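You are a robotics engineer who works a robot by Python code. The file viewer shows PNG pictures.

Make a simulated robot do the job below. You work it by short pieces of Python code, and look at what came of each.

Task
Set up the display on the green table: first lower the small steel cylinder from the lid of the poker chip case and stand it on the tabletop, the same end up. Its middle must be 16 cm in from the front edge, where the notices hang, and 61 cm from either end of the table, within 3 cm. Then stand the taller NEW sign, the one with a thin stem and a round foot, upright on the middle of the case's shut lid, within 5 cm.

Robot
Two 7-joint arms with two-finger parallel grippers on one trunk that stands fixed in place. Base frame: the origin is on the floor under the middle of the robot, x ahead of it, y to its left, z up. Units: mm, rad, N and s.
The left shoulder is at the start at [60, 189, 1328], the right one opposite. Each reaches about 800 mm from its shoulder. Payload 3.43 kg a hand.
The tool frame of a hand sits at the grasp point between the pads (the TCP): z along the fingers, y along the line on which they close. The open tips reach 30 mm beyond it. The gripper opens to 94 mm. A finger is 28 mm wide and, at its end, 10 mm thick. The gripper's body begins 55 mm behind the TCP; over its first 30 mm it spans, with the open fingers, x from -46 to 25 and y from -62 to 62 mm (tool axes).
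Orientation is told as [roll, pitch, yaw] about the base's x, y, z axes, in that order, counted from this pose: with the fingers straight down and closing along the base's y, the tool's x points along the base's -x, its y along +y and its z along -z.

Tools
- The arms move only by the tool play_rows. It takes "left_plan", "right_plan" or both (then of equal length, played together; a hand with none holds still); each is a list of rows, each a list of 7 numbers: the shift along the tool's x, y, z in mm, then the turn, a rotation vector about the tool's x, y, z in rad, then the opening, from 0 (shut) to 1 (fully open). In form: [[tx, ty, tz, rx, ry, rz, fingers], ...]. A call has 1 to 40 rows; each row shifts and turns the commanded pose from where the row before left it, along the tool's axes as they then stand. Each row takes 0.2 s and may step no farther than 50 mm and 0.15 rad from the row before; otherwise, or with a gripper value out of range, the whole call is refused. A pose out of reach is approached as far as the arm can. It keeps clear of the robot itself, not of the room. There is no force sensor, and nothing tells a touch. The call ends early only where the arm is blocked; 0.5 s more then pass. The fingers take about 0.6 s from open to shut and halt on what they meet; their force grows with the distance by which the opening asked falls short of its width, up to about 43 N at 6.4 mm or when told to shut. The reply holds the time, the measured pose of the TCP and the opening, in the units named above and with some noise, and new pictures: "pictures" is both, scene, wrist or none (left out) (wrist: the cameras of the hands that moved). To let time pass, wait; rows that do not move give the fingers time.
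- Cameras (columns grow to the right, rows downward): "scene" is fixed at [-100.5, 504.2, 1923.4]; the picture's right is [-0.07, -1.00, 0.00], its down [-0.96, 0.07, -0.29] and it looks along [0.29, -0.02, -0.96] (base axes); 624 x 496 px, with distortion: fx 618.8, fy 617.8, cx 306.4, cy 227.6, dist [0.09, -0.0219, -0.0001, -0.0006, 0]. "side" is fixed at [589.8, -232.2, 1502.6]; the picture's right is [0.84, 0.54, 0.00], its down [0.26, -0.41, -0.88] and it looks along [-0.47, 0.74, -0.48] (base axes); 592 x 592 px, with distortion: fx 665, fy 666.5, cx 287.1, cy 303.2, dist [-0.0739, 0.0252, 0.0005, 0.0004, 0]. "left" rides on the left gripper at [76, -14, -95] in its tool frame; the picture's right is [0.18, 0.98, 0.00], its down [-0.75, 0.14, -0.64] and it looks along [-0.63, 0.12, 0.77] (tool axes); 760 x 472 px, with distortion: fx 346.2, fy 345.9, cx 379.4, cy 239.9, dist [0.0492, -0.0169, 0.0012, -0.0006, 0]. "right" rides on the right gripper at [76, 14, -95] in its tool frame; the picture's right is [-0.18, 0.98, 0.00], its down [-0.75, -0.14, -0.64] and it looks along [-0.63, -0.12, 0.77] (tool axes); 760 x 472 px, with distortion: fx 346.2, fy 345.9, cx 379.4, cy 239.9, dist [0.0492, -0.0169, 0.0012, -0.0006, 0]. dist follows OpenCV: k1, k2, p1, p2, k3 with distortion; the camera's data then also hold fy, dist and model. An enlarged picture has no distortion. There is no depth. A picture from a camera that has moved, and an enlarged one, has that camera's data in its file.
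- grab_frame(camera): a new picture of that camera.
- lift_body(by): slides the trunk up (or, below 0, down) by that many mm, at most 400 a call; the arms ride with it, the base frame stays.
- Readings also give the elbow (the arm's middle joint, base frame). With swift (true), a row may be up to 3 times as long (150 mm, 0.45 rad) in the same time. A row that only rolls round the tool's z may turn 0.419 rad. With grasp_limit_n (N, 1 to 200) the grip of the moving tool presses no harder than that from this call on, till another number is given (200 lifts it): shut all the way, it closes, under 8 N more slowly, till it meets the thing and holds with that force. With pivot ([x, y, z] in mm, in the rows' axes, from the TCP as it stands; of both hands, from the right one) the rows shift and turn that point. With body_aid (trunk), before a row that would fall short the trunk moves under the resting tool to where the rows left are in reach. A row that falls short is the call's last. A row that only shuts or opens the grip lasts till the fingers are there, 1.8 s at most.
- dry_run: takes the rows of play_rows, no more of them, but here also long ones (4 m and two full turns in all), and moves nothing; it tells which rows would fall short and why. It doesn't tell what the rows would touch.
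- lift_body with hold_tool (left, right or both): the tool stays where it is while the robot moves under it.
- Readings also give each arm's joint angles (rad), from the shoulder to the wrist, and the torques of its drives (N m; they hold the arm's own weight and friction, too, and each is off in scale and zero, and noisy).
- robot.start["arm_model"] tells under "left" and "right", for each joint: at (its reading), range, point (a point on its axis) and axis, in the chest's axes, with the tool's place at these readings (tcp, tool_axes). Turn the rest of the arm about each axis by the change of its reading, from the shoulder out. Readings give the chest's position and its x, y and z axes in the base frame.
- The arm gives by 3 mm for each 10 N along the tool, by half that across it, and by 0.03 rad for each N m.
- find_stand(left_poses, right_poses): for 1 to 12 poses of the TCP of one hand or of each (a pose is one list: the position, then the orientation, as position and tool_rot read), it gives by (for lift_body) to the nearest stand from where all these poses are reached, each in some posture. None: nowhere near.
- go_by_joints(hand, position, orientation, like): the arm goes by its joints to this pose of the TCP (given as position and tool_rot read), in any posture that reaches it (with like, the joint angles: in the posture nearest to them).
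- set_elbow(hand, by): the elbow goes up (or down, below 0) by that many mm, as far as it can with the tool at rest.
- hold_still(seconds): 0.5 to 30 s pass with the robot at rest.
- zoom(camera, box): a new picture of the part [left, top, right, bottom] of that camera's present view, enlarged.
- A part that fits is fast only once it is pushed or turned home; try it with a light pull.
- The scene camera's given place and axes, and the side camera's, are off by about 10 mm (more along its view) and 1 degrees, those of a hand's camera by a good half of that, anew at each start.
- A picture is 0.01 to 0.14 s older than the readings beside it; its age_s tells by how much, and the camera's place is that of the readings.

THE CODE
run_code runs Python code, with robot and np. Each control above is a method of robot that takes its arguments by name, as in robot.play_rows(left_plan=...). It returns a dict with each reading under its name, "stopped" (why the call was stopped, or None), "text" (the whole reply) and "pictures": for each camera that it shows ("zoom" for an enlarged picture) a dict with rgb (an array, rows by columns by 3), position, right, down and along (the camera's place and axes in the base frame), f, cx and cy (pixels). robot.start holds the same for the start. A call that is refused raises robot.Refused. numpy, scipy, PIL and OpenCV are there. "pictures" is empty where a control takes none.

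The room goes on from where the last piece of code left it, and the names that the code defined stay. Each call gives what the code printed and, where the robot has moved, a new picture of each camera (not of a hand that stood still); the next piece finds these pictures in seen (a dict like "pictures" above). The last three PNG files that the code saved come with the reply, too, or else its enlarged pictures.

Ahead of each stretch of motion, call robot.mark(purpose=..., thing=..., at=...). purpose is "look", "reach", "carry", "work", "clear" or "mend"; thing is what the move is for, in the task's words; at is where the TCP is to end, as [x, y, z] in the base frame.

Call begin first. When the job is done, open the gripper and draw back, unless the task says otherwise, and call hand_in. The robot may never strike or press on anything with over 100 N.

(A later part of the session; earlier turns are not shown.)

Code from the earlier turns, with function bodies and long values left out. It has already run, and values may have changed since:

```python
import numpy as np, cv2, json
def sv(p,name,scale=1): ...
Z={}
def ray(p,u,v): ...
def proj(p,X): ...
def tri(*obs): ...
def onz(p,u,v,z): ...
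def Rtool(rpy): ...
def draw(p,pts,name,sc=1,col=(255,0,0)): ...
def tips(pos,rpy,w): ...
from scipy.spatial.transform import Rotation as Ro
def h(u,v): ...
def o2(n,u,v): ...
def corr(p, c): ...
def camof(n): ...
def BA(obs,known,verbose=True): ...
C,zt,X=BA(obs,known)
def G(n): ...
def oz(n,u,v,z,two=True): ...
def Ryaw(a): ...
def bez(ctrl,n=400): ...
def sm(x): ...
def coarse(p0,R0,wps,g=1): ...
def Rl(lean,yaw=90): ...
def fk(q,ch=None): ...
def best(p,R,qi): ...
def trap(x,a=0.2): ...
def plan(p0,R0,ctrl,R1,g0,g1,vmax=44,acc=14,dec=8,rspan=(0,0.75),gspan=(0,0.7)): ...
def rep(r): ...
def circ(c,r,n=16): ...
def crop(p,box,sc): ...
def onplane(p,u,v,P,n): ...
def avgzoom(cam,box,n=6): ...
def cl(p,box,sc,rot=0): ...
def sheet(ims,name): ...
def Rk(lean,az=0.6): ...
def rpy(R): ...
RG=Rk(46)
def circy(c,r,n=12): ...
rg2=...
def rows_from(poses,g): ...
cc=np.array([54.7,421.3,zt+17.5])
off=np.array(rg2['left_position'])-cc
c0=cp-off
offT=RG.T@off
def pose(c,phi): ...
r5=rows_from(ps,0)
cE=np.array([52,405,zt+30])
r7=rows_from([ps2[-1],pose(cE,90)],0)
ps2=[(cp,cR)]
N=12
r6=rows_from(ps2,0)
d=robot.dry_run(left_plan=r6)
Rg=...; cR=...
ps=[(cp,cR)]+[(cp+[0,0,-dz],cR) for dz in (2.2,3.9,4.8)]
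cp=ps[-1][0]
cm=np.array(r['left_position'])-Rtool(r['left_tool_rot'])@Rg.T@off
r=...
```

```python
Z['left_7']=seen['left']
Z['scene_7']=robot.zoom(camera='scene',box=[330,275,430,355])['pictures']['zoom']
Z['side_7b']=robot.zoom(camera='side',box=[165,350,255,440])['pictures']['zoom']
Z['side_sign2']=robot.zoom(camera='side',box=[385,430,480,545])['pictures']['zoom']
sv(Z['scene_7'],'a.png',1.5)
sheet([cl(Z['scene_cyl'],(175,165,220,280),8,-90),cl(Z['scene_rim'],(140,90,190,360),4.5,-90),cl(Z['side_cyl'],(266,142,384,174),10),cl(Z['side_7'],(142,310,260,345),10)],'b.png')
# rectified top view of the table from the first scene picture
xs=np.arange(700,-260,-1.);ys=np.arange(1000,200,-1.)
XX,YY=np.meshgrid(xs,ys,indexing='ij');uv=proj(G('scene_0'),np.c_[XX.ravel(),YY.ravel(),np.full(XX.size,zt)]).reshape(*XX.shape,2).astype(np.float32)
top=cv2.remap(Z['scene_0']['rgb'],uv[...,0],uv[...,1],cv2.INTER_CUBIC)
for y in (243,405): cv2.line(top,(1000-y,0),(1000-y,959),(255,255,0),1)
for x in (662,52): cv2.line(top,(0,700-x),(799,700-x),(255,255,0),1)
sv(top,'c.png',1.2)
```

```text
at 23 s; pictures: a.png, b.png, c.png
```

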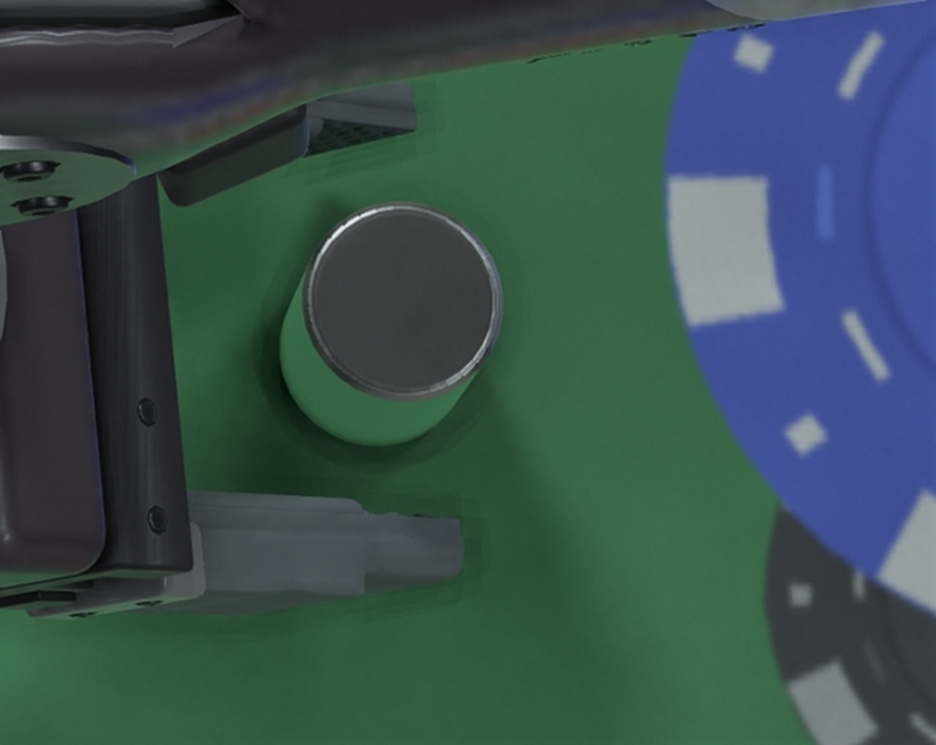

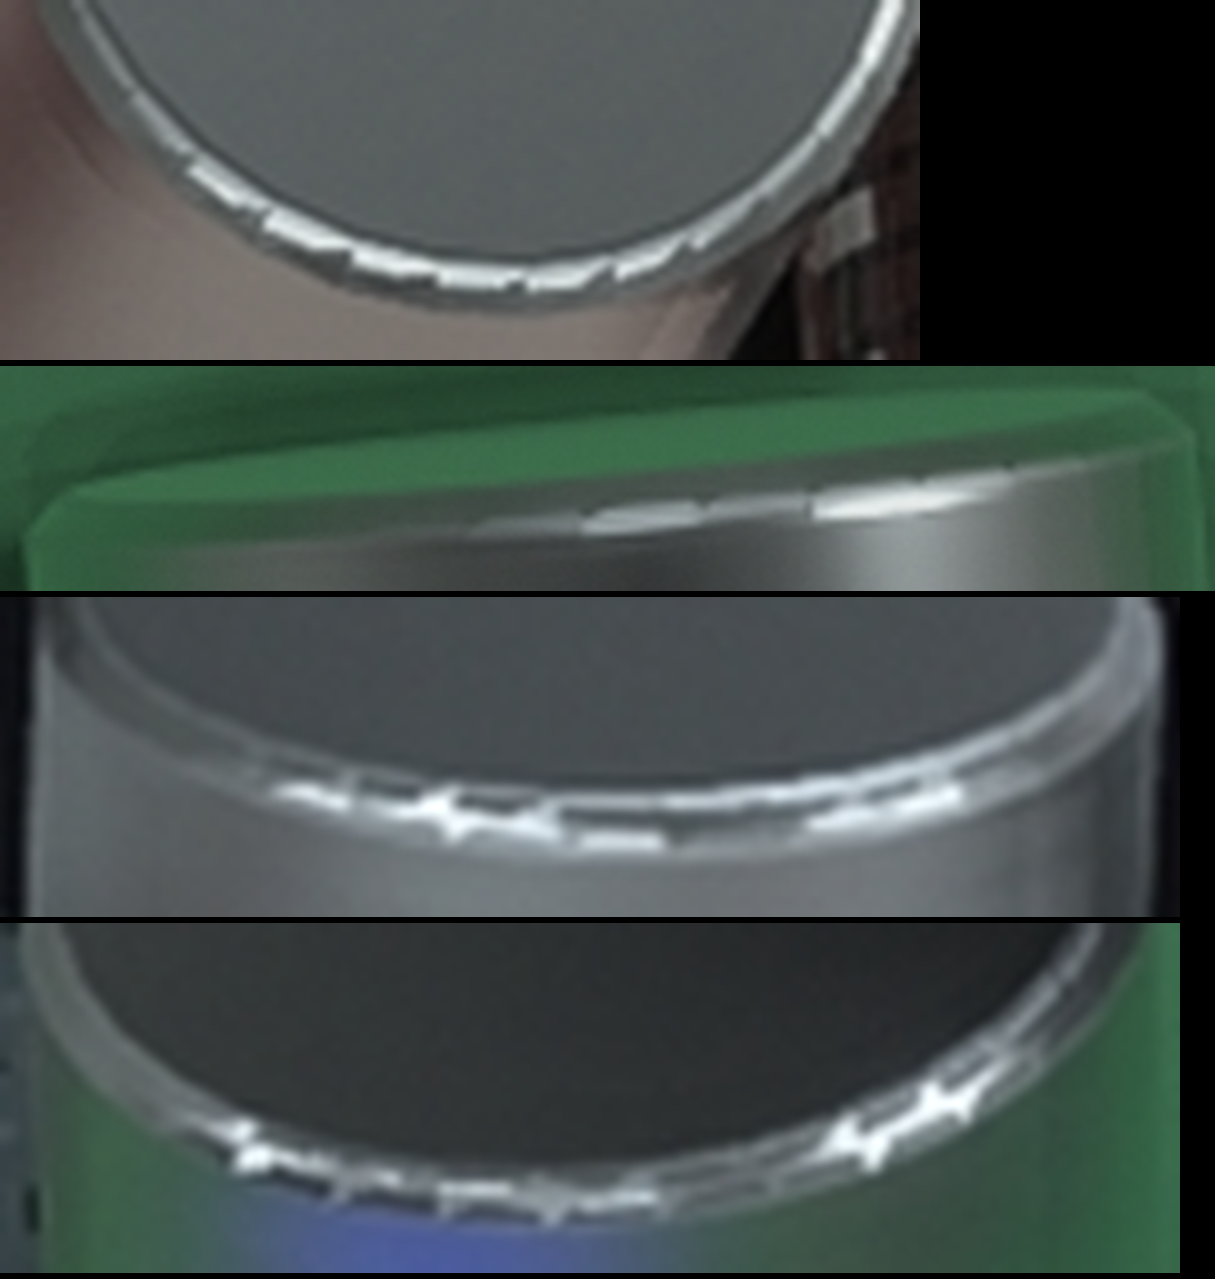

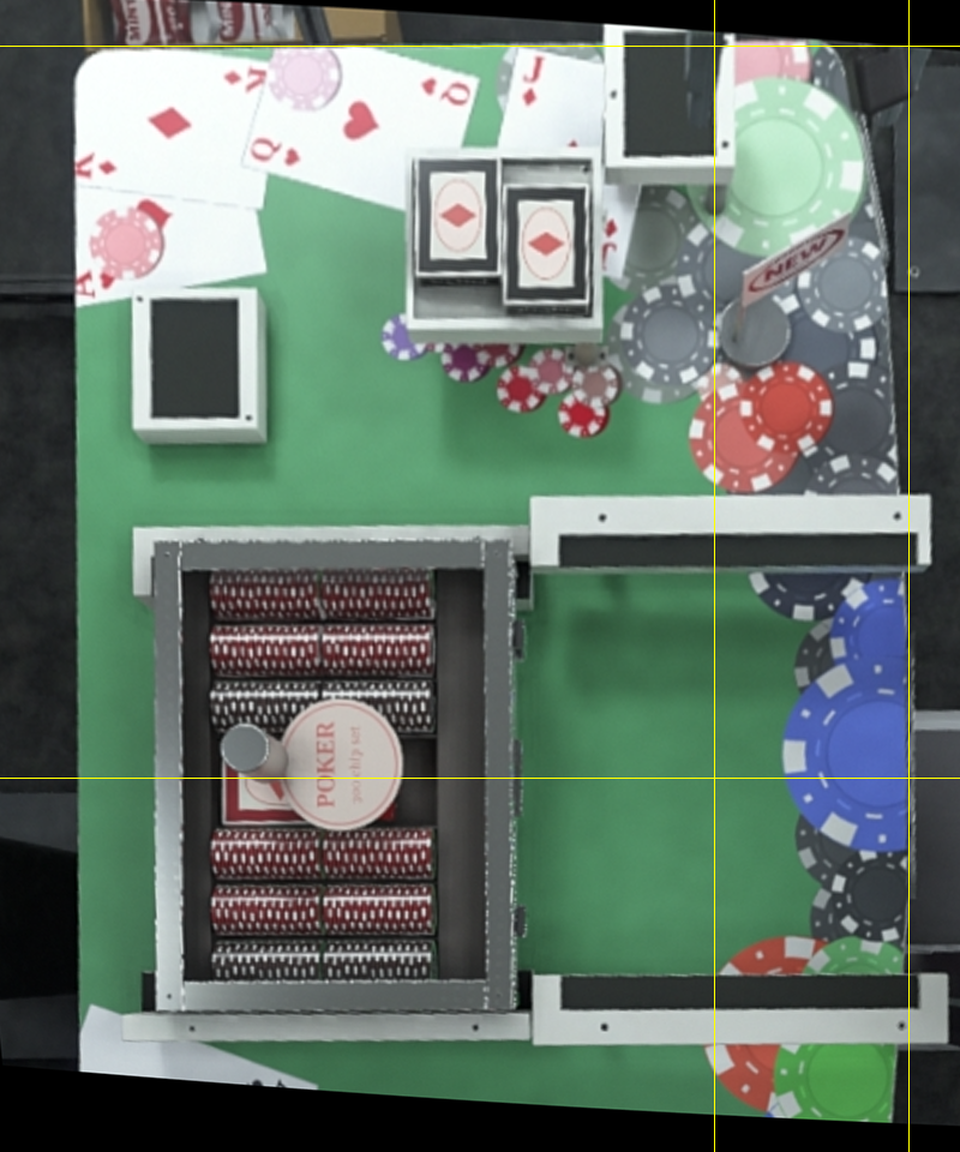

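```python
ct,e=tri((G('scene_7'),403/1.5,300/1.5),(G('side_7'),201,306));print('cyl top',ct,e)
u=X['card_top_far']-X['card_top_stemside']+X['card_bot_far']-X['card_bot_stem'];u[2]=0;u/=np.linalg.norm(u)
yawS=np.degrees(np.arctan2(-u[1],-u[0]));print('card dir',u,yawS)
cardc=np.mean([X[k] for k in('card_top_far','card_top_stemside','card_bot_far','card_bot_stem')],0)
gs=cardc+u*((X['stem_base']-cardc)@u+23);gs[2]=992.5;print('grasp',gs)
def Rarm(p,lean,yaw):
    az=np.arctan2(p[1]-189.6,p[0]-60.2)-np.pi/2
    return Ro.from_euler('z',az).as_matrix()@Rl(lean,yaw-np.degrees(az))
_,pts,_=plan(cp,cR,[[52,426,965],[52,426,1030],[200,410,1090],[gs[0],gs[1],1120],[gs[0],gs[1],1050],gs],cR,0,0,vmax=42,acc=9,dec=7)
n=len(pts)-1;ps=[(cp,cR)];gg=[]
for i in range(1,n+1):
    f=i/n;lean=-44*(1-float(trap(f/0.48,0.25)));yaw=90.6+(yawS-90.6)*float(trap((f-0.27)/0.45,0.25))
    R=Rarm(pts[i],lean,yaw);ps.append((pts[i],R));gg.append(0.72+(0.5-0.72)*float(np.clip((f-0.35)/0.3,0,1)))
    print(pts[i].round(),round(lean,1),round(yaw,1),round(min((pts[i]+R@[sx*14,0,30])[2] for sx in(-1,1))))
r8=rows_from(ps,gg);print(np.linalg.norm(np.array(r8)[:,:3],axis=1).max(),np.linalg.norm(np.array(r8)[:,3:6],axis=1).max())
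RS=ps[-1][1];RP=Ryaw(np.pi)
foot=X['foot_c'].copy();foot[2]=zt
LID=np.array([40,701.,959.5]);PL=LID+RP@RS.T@(gs-foot);print('place',PL)
r9,pts9,_=plan(gs,RS,[gs+[0,0,80],gs+[0,0,170],[230,540,1165],PL+[0,0,75],PL+[0,0,30],PL],RP,0,0,vmax=38,acc=8,dec=4,rspan=(0.22,0.8))
print(len(r8),len(r9),pts9.round())
print(robot.dry_run(left_plan=r8)['text'])
print(robot.dry_run(left_plan=coarse(cp,cR,[ps[5],ps[9],ps[14],ps[-1],(gs+[0,0,160],RS),(PL+[0,0,60],RP),(PL,RP),(PL+[0,-30,110],RP)]))['text'])
```

```text
cyl top [ 54.5 403.5 919.7] [0.2, 0.2]
card dir [ 0.46110677 -0.88734466  0.        ] 117.45854831745763
grasp [420.82127304 365.97139859 992.5       ]
[ 52. 426. 907.] -42.6 90.6 875
[ 52. 426. 921.] -38.4 90.6 889
[ 52. 426. 944.] -32.0 90.6 911
[ 55. 426. 976.] -25.6 90.6 943
[  68.  424. 1013.] -19.2 90.6 980
[  98.  421. 1042.] -12.7 91.3 1009
[ 135.  416. 1061.] -6.3 94.0 1029
[ 174.  411. 1075.] -1.8 98.1 1044
[ 214.  405. 1085.] -0.0 102.3 1055
[ 254.  398. 1094.] -0.0 106.5 1064
[ 295.  391. 1100.] -0.0 110.7 1070
[ 336.  383. 1103.] -0.0 114.7 1073
[ 377.  375. 1100.] -0.0 117.0 1070
[ 408.  368. 1080.] -0.0 117.5 1050
[ 419.  366. 1050.] -0.0 117.5 1020
[ 420.  366. 1026.] -0.0 117.5 996
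[ 421.  366. 1008.] -0.0 117.5 978
[421. 366. 997.] -0.0 117.5 967
[421. 366. 992.] -0.0 117.5 962
41.77438827173919 0.1242162212259065
place [  45.60078471  698.50336456 1090.78295469]
19 25 [[ 421.  366.  992.]
 [ 421.  366.  997.]
 [ 421.  366. 1009.]
 [ 421.  366. 1029.]
 [ 420.  367. 1057.]
 [ 416.  370. 1091.]
 [ 404.  381. 1124.]
 [ 382.  402. 1145.]
 [ 355.  426. 1155.]
 [ 328.  451. 1160.]
 [ 300.  476. 1163.]
 [ 273.  500. 1164.]
 [ 245.  525. 1165.]
 [ 217.  550. 1165.]
 [ 189.  575. 1165.]
 [ 161.  599. 1165.]
 [ 133.  623. 1163.]
 [ 108.  645. 1161.]
 [  86.  664. 1157.]
 [  68.  680. 1151.]
 [  54.  691. 1139.]
 [  48.  697. 1123.]
 [  46.  698. 1110.]
 [  46.  698. 1099.]
 [  46.  699. 1093.]
 [  46.  699. 1091.]]
every row is in reach
every row is in reach
at 23 s; pictures: scene, side
```

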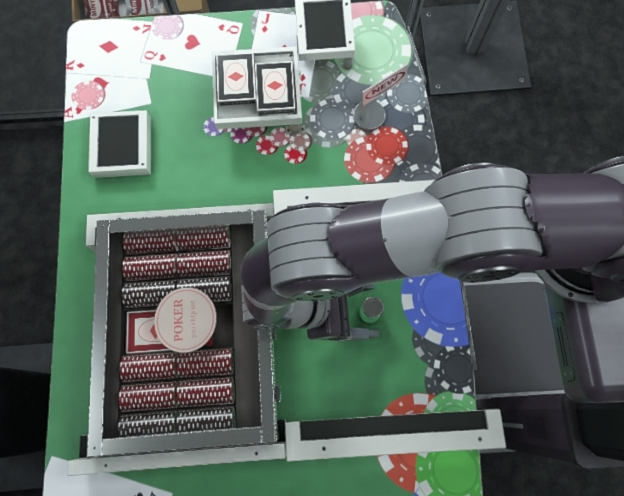

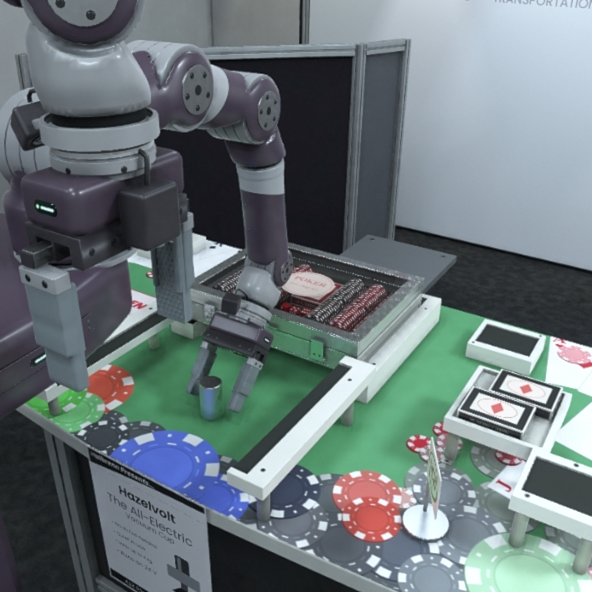

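```python
robot.mark(purpose='reach',thing='taller NEW sign',at=[float(x) for x in gs])
r=robot.play_rows(left_plan=r8);rep(r);cp,cR=ps[-1]
Z['side_8']=robot.zoom(camera='side',box=[365,400,505,545])['pictures']['zoom']
Z['left_8z']=robot.zoom(camera='left',box=[240,40,540,300])['pictures']['zoom']
Rm=Rtool(r['left_tool_rot']);pm=np.array(r['left_position'])
for k in('card_top_far','card_top_stemside','stem_base','foot_c'): print(k,(Rm.T@(X[k]-pm)).round(1))
pp=np.r_[tips(pm,r['left_tool_rot'],r['left_gripper_width']),[X[k] for k in('card_top_far','card_top_stemside','card_bot_far','card_bot_stem','stem_base','foot_c')]]
draw(G('side_8'),pp,'a.png',2);draw(G('left_8z'),pp,'b.png',2)
```

```text
None
clock: 27.2
left_position: [420.5, 366.6, 993.0]
left_tool_rot: [-0.004, 0.002, 2.051]
left_gripper_width: 47.2
left_joint angles: [0.456, 0.906, 0.346, 1.59, 0.002, 0.295, 1.592]
left_joint torques: [-0.66, -11.51, -10.08, -1.75, -0.01, -0.08, 0.0]
left_elbow: [317.3, 314.0, 1448.2]
right_position: [283.4, 41.4, 1283.7]
right_tool_rot: [0.0, 0.002, 0.002]
right_gripper_width: 93.8
right_joint angles: [-0.798, 0.168, 0.017, 2.087, 0.002, 0.869, 0.796]
right_joint torques: [-0.04, -8.36, -6.85, -4.44, 0.0, 0.03, 0.02]
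right_elbow: [123.0, -125.5, 1639.6]
left joints allow a turn about the tool's z of: [4.538, -1.396]
trunk travel left (down, up): [-905.0, 85.0]
chest position: [2.2, 1.8, 1330.6]
chest axes: [[1.0, 0.0, -0.0014], [0.0, 1.0, -0.0012], [0.0014, 0.0012, 1.0]]
card_top_far [54.8 -0.3  0.5]
card_top_stemside [-31.4  -0.2  10.9]
stem_base [-22.5  -3.  126.3]
foot_c [ -5.1  -2.  126.9]
at 27 s; pictures: scene, left, side, a.png, b.png
```

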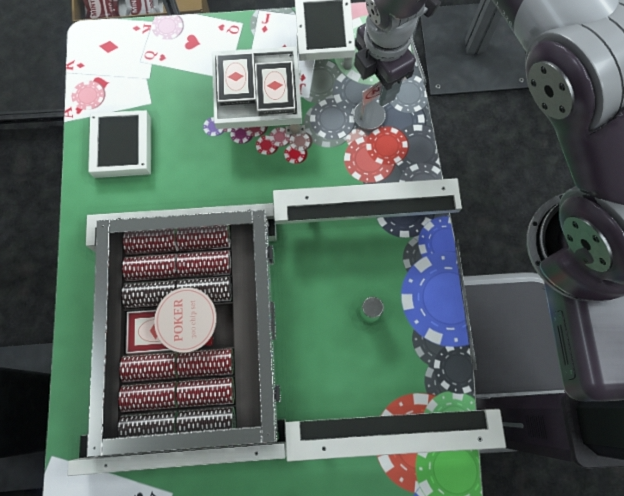

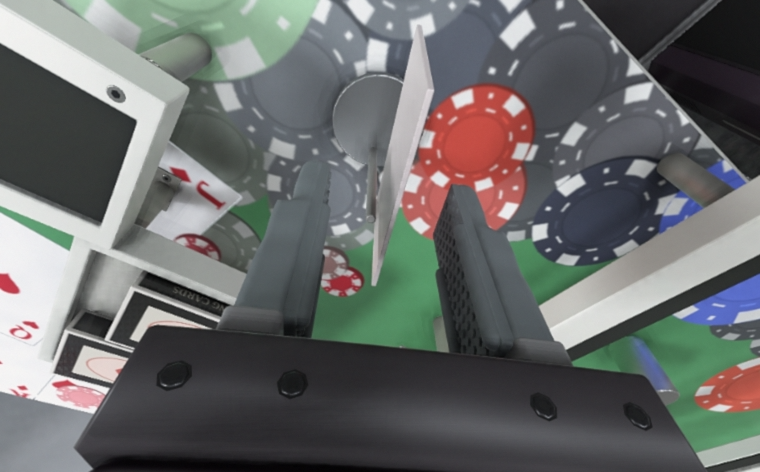

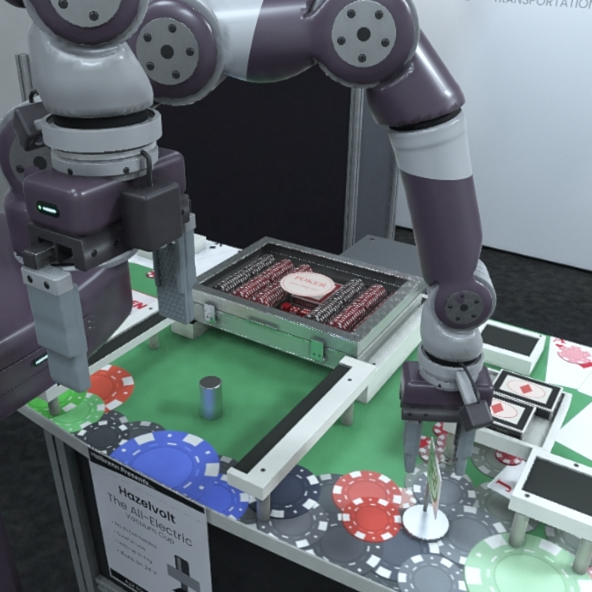

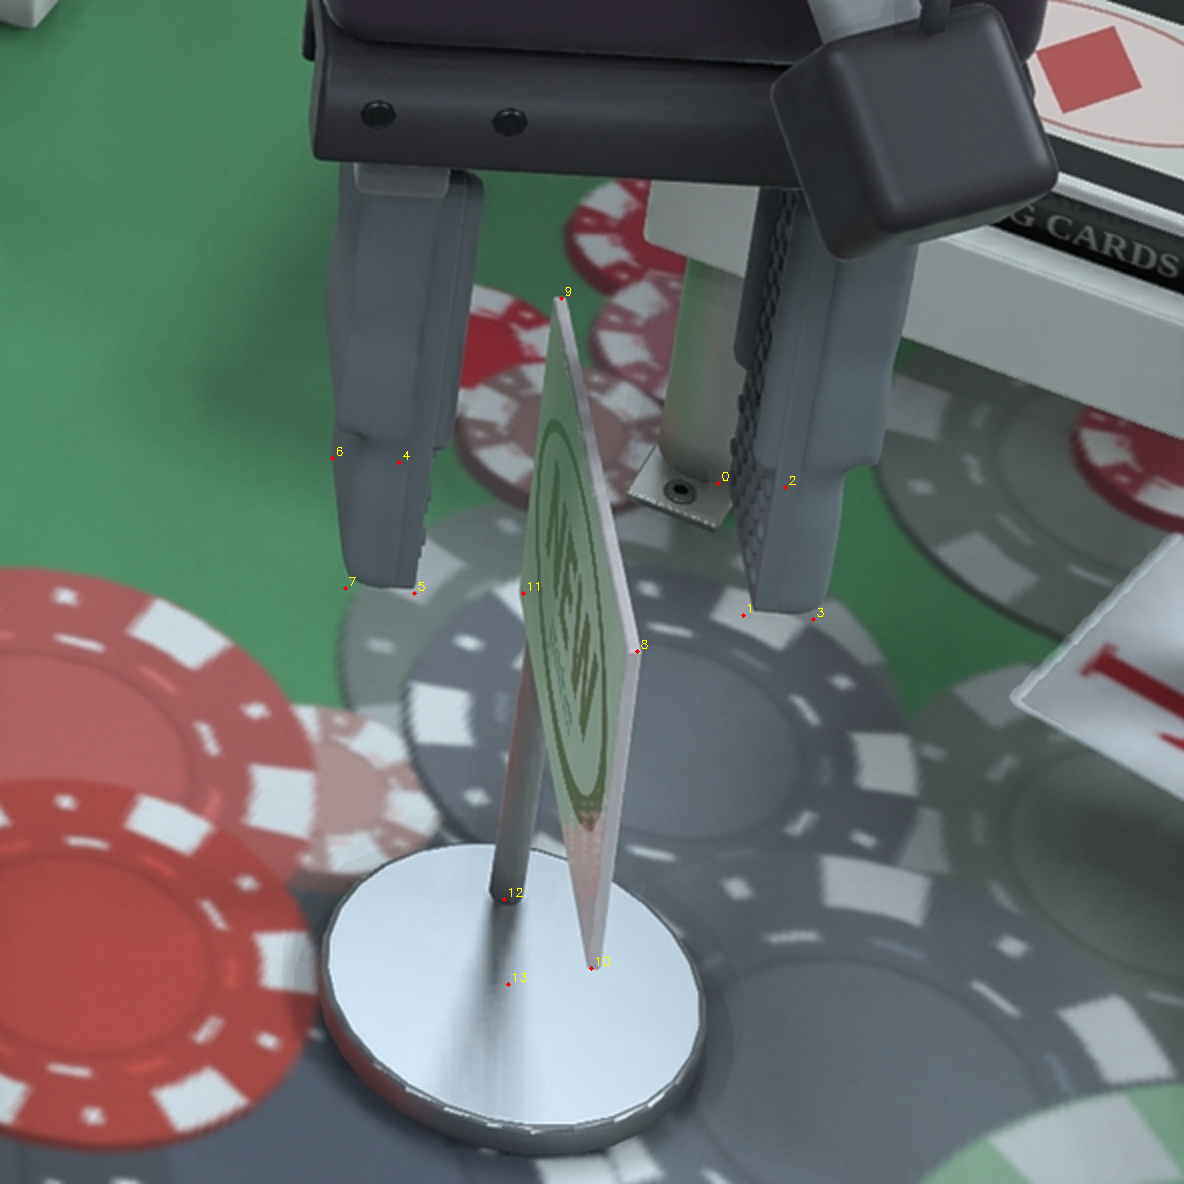

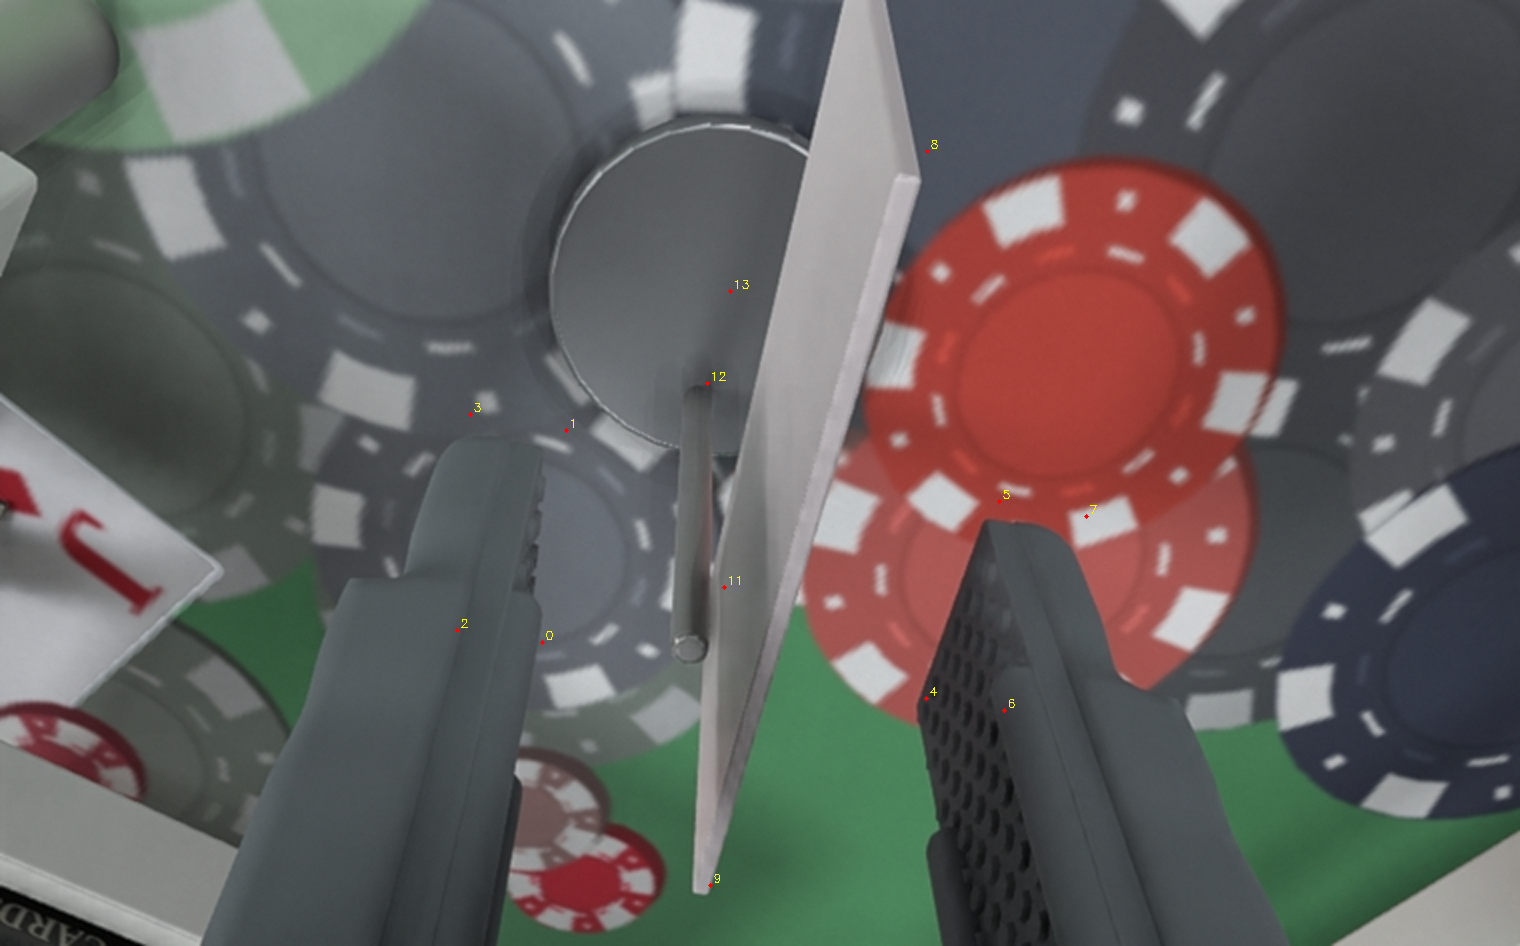

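```python
r=robot.play_rows(left_plan=[[0,0,0,0,0,0,0]],pictures='wrist');rs0=r;print(r['left_gripper_width'],r['left_position'],r['left_tool_rot'])
Z['left_9']=r['pictures']['left']
ps=[(cp,cR)]+[(cp+[0,0,dz],cR) for dz in (4,13,23,28)]
robot.mark(purpose='carry',thing='taller NEW sign',at=[float(x) for x in PL])
r=robot.play_rows(left_plan=rows_from(ps,0),pictures='wrist');rep(r);cp=ps[-1][0]
Z['left_10']=r['pictures']['left']
sv(np.concatenate([crop(Z['left_9'],(280,10,500,340),3),crop(Z['left_10'],(280,10,500,340),3)],1),'a.png')
Z['side_10']=robot.zoom(camera='side',box=[365,390,505,545])['pictures']['zoom'];sv(Z['side_10'],'b.png',1.5)
```

```text
1.4 [421.5, 365.6, 993.7] [-0.002, 0.002, 2.05]
None
clock: 29.2
left_position: [421.6, 367.6, 1022.4]
left_tool_rot: [-0.002, 0.002, 2.05]
left_gripper_width: 1.4
left_joint angles: [0.459, 0.827, 0.333, 1.635, 0.003, 0.342, 1.588]
left_joint torques: [-0.65, -11.8, -10.94, -1.89, -0.03, 0.07, -0.03]
left_elbow: [309.5, 310.0, 1472.2]
right_position: [283.5, 41.5, 1283.7]
right_tool_rot: [0.0, 0.004, 0.002]
right_gripper_width: 93.8
right_joint angles: [-0.798, 0.168, 0.017, 2.087, 0.002, 0.869, 0.796]
right_joint torques: [0.03, -8.35, -6.75, -4.6, 0.02, 0.01, 0.01]
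right_elbow: [123.0, -125.5, 1639.6]
left joints allow a turn about the tool's z of: [4.538, -1.396]
trunk travel left (down, up): [-905.0, 85.0]
chest position: [2.3, 1.9, 1330.6]
chest axes: [[1.0, 0.0, -0.0014], [0.0, 1.0, -0.0013], [0.0014, 0.0013, 1.0]]
at 29 s; pictures: scene, left, side, a.png, b.png
```

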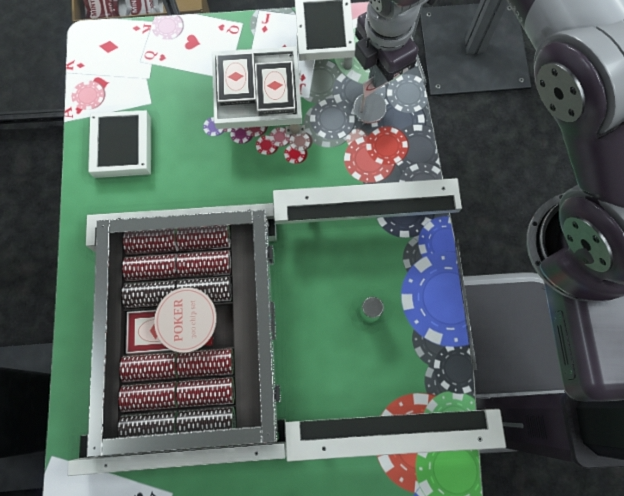

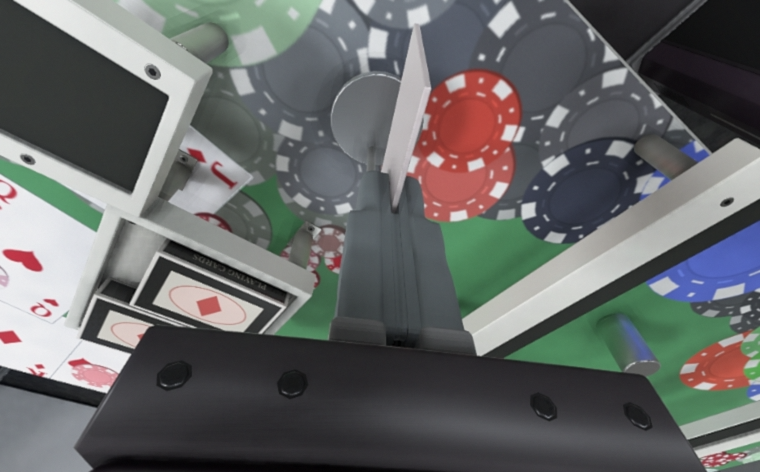

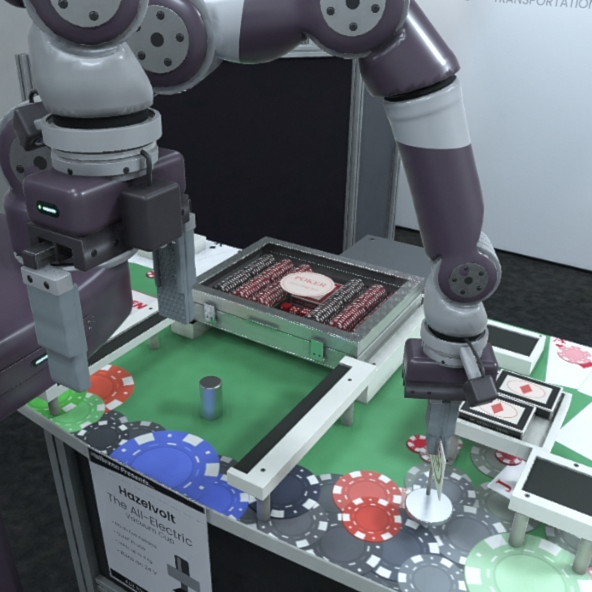

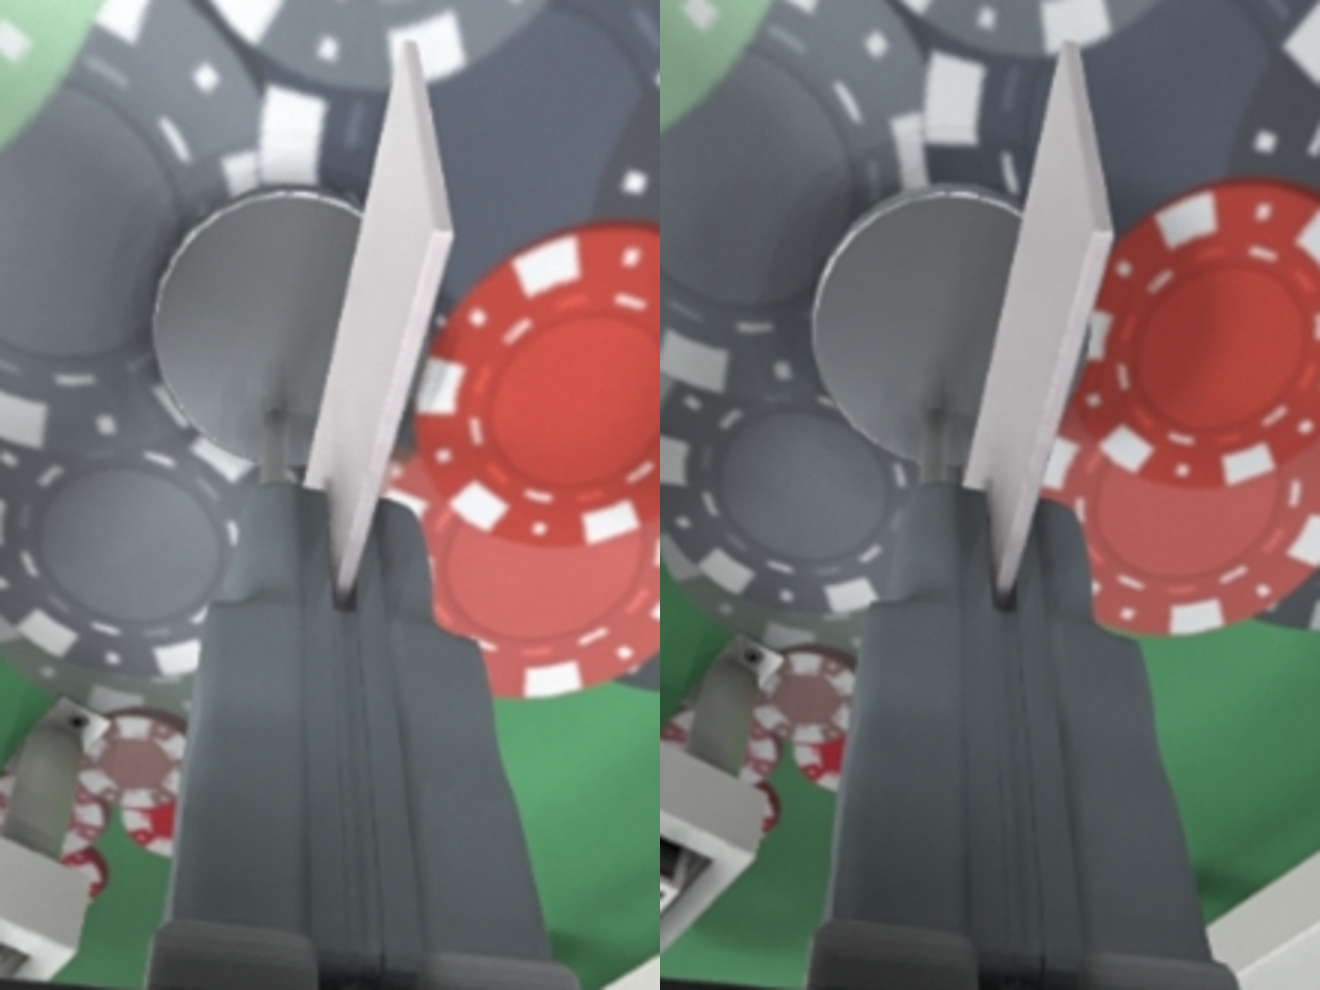

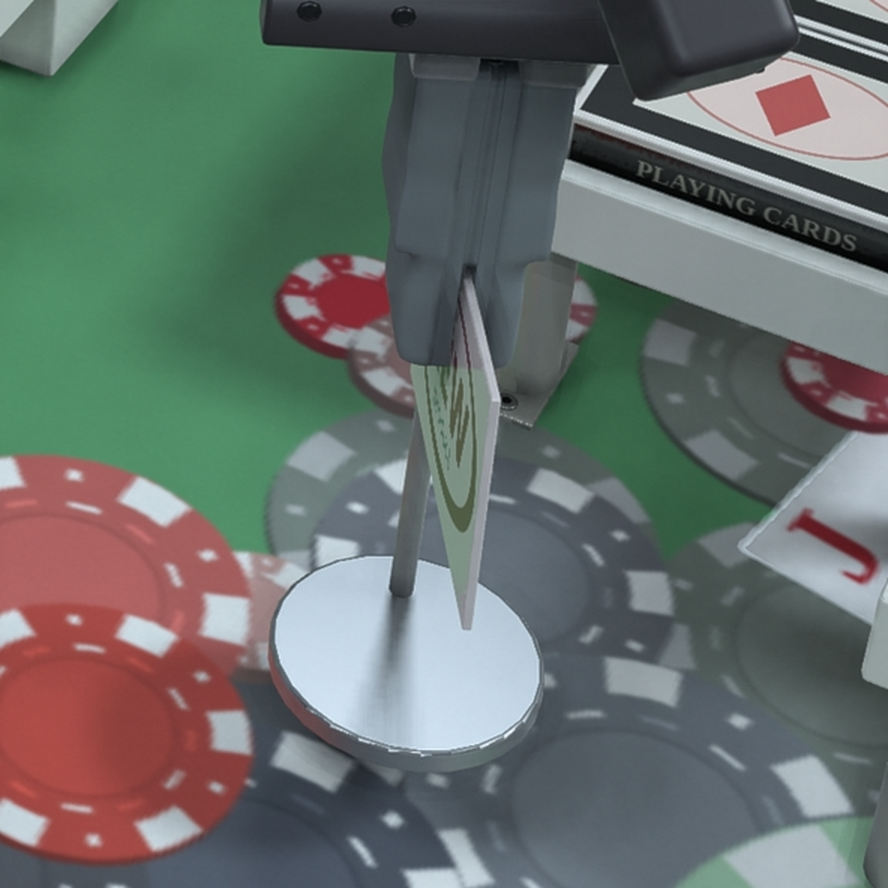

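```python
PL=np.array([45.6,698.5,1095.])
r9,pts9,_=plan(cp,cR,[gs+[0,0,95],gs+[0,0,170],[230,540,1160],PL+[0,0,65],PL+[0,0,28],PL],RP,0,0,vmax=36,acc=7,dec=4,rspan=(0.2,0.8))
d=robot.dry_run(left_plan=r9);print(len(r9),d['text']);print(pts9[:9].round())
if 'every row' in d['text']:
    robot.mark(purpose='carry',thing='taller NEW sign',at=[45.6,698.5,1092.0])
    r=robot.play_rows(left_plan=r9);rep(r);cp,cR=PL.copy(),RP.copy()
    Z['side_11']=robot.zoom(camera='side',box=[245,175,385,315])['pictures']['zoom']
    Rm=Rtool(r['left_tool_rot']);pm=np.array(r['left_position'])
    R0m=Rtool(rs0['left_tool_rot']);p0m=np.array(rs0['left_position'])
    mv=lambda P:(np.atleast_2d(P)-p0m)@R0m@Rm.T+pm
    print('foot bottom',mv(foot))
    pp=mv(np.r_[circ(foot,29.5,10),[X[k] for k in('card_top_far','card_top_stemside','card_bot_far','card_bot_stem','stem_base')]])
    draw(G('side_11'),pp,'a.png',2)
```

```text
25 every row is in reach
[[ 421.  366. 1020.]
 [ 421.  366. 1025.]
 [ 421.  366. 1035.]
 [ 421.  366. 1053.]
 [ 420.  367. 1077.]
 [ 415.  371. 1107.]
 [ 400.  385. 1135.]
 [ 376.  407. 1149.]
 [ 350.  430. 1156.]]
None
clock: 34.6
left_position: [44.6, 700.8, 1096.9]
left_tool_rot: [0.002, 0.0, -3.136]
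left_gripper_width: 1.4
left_joint angles: [1.602, 0.963, 0.136, 1.225, 0.0, 0.815, 1.545]
left_joint torques: [-0.5, -13.76, -12.95, -3.05, -0.03, -0.04, -0.04]
left_elbow: [54.2, 475.0, 1462.6]
right_position: [283.2, 40.6, 1283.8]
right_tool_rot: [0.0, 0.002, 0.002]
right_gripper_width: 93.8
right_joint angles: [-0.794, 0.166, 0.017, 2.089, 0.003, 0.867, 0.791]
right_joint torques: [0.05, -8.21, -6.72, -4.66, -0.03, 0.02, 0.02]
right_elbow: [123.5, -125.9, 1638.6]
left joints allow a turn about the tool's z of: [4.538, -1.396]
trunk travel left (down, up): [-905.0, 85.0]
chest position: [1.0, 2.3, 1332.2]
chest axes: [[1.0, 0.0, 0.0], [0.0, 1.0, -0.0024], [0.0, 0.0024, 1.0]]
foot bottom [[ 38.08317294 702.2990667  964.42259529]]
at 35 s; pictures: scene, left, side, a.png
```

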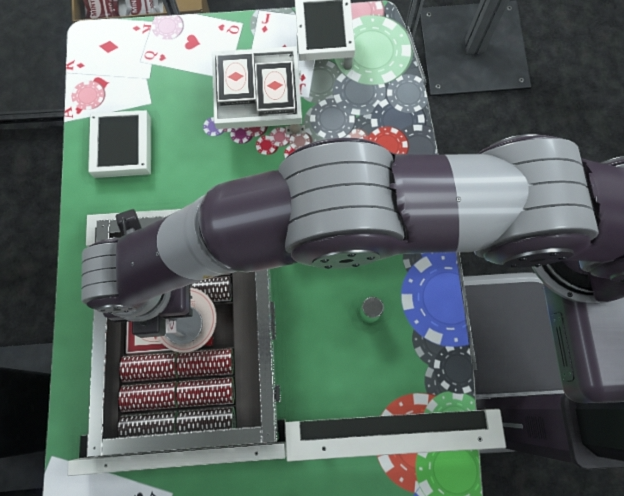

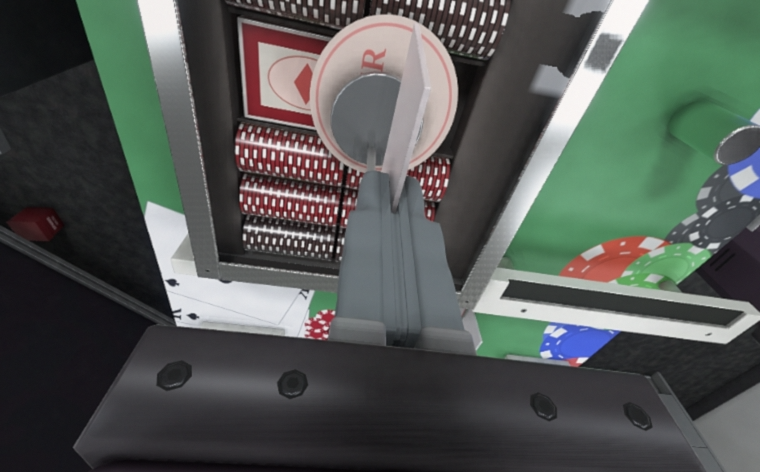

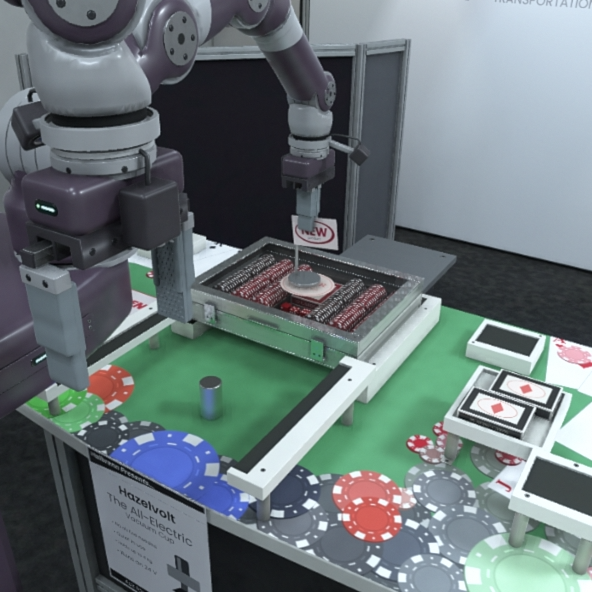

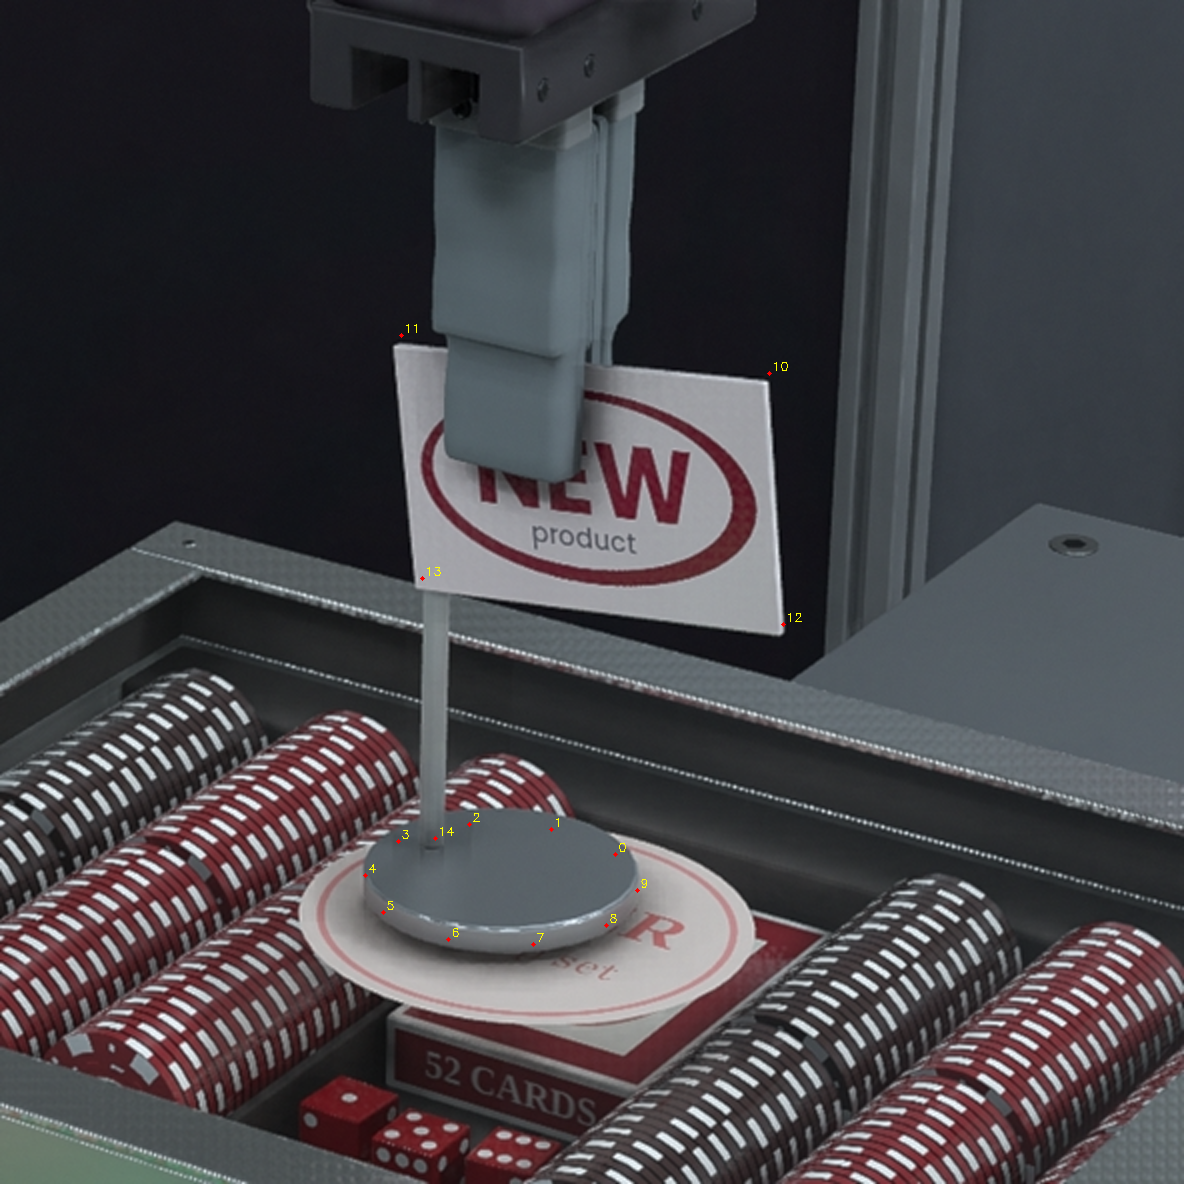

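```python
ps=[(cp,cR)]+[(cp+[0,0,-dz],cR) for dz in (2.2,4.0,5.0)]
robot.mark(purpose='carry',thing='taller NEW sign',at=[float(x) for x in ps[-1][0]])
r=robot.play_rows(left_plan=rows_from(ps,0));cp=ps[-1][0]
print(r['stopped'],r['left_position'],r['left_gripper_width'],r['left_joint torques'])
Z['side_12']=robot.zoom(camera='side',box=[245,175,385,315])['pictures']['zoom']
sv(np.concatenate([crop(Z['side_11'],(130,150,410,530),2.5),crop(Z['side_12'],(130,150,410,530),2.5)],1),'a.png')
```

```text
None [43.8, 698.6, 1094.0] 1.4 [-1.35, -12.06, -12.05, -3.2, -0.07, -0.11, 0.09]
at 35 s; pictures: scene, left, side, a.png
```

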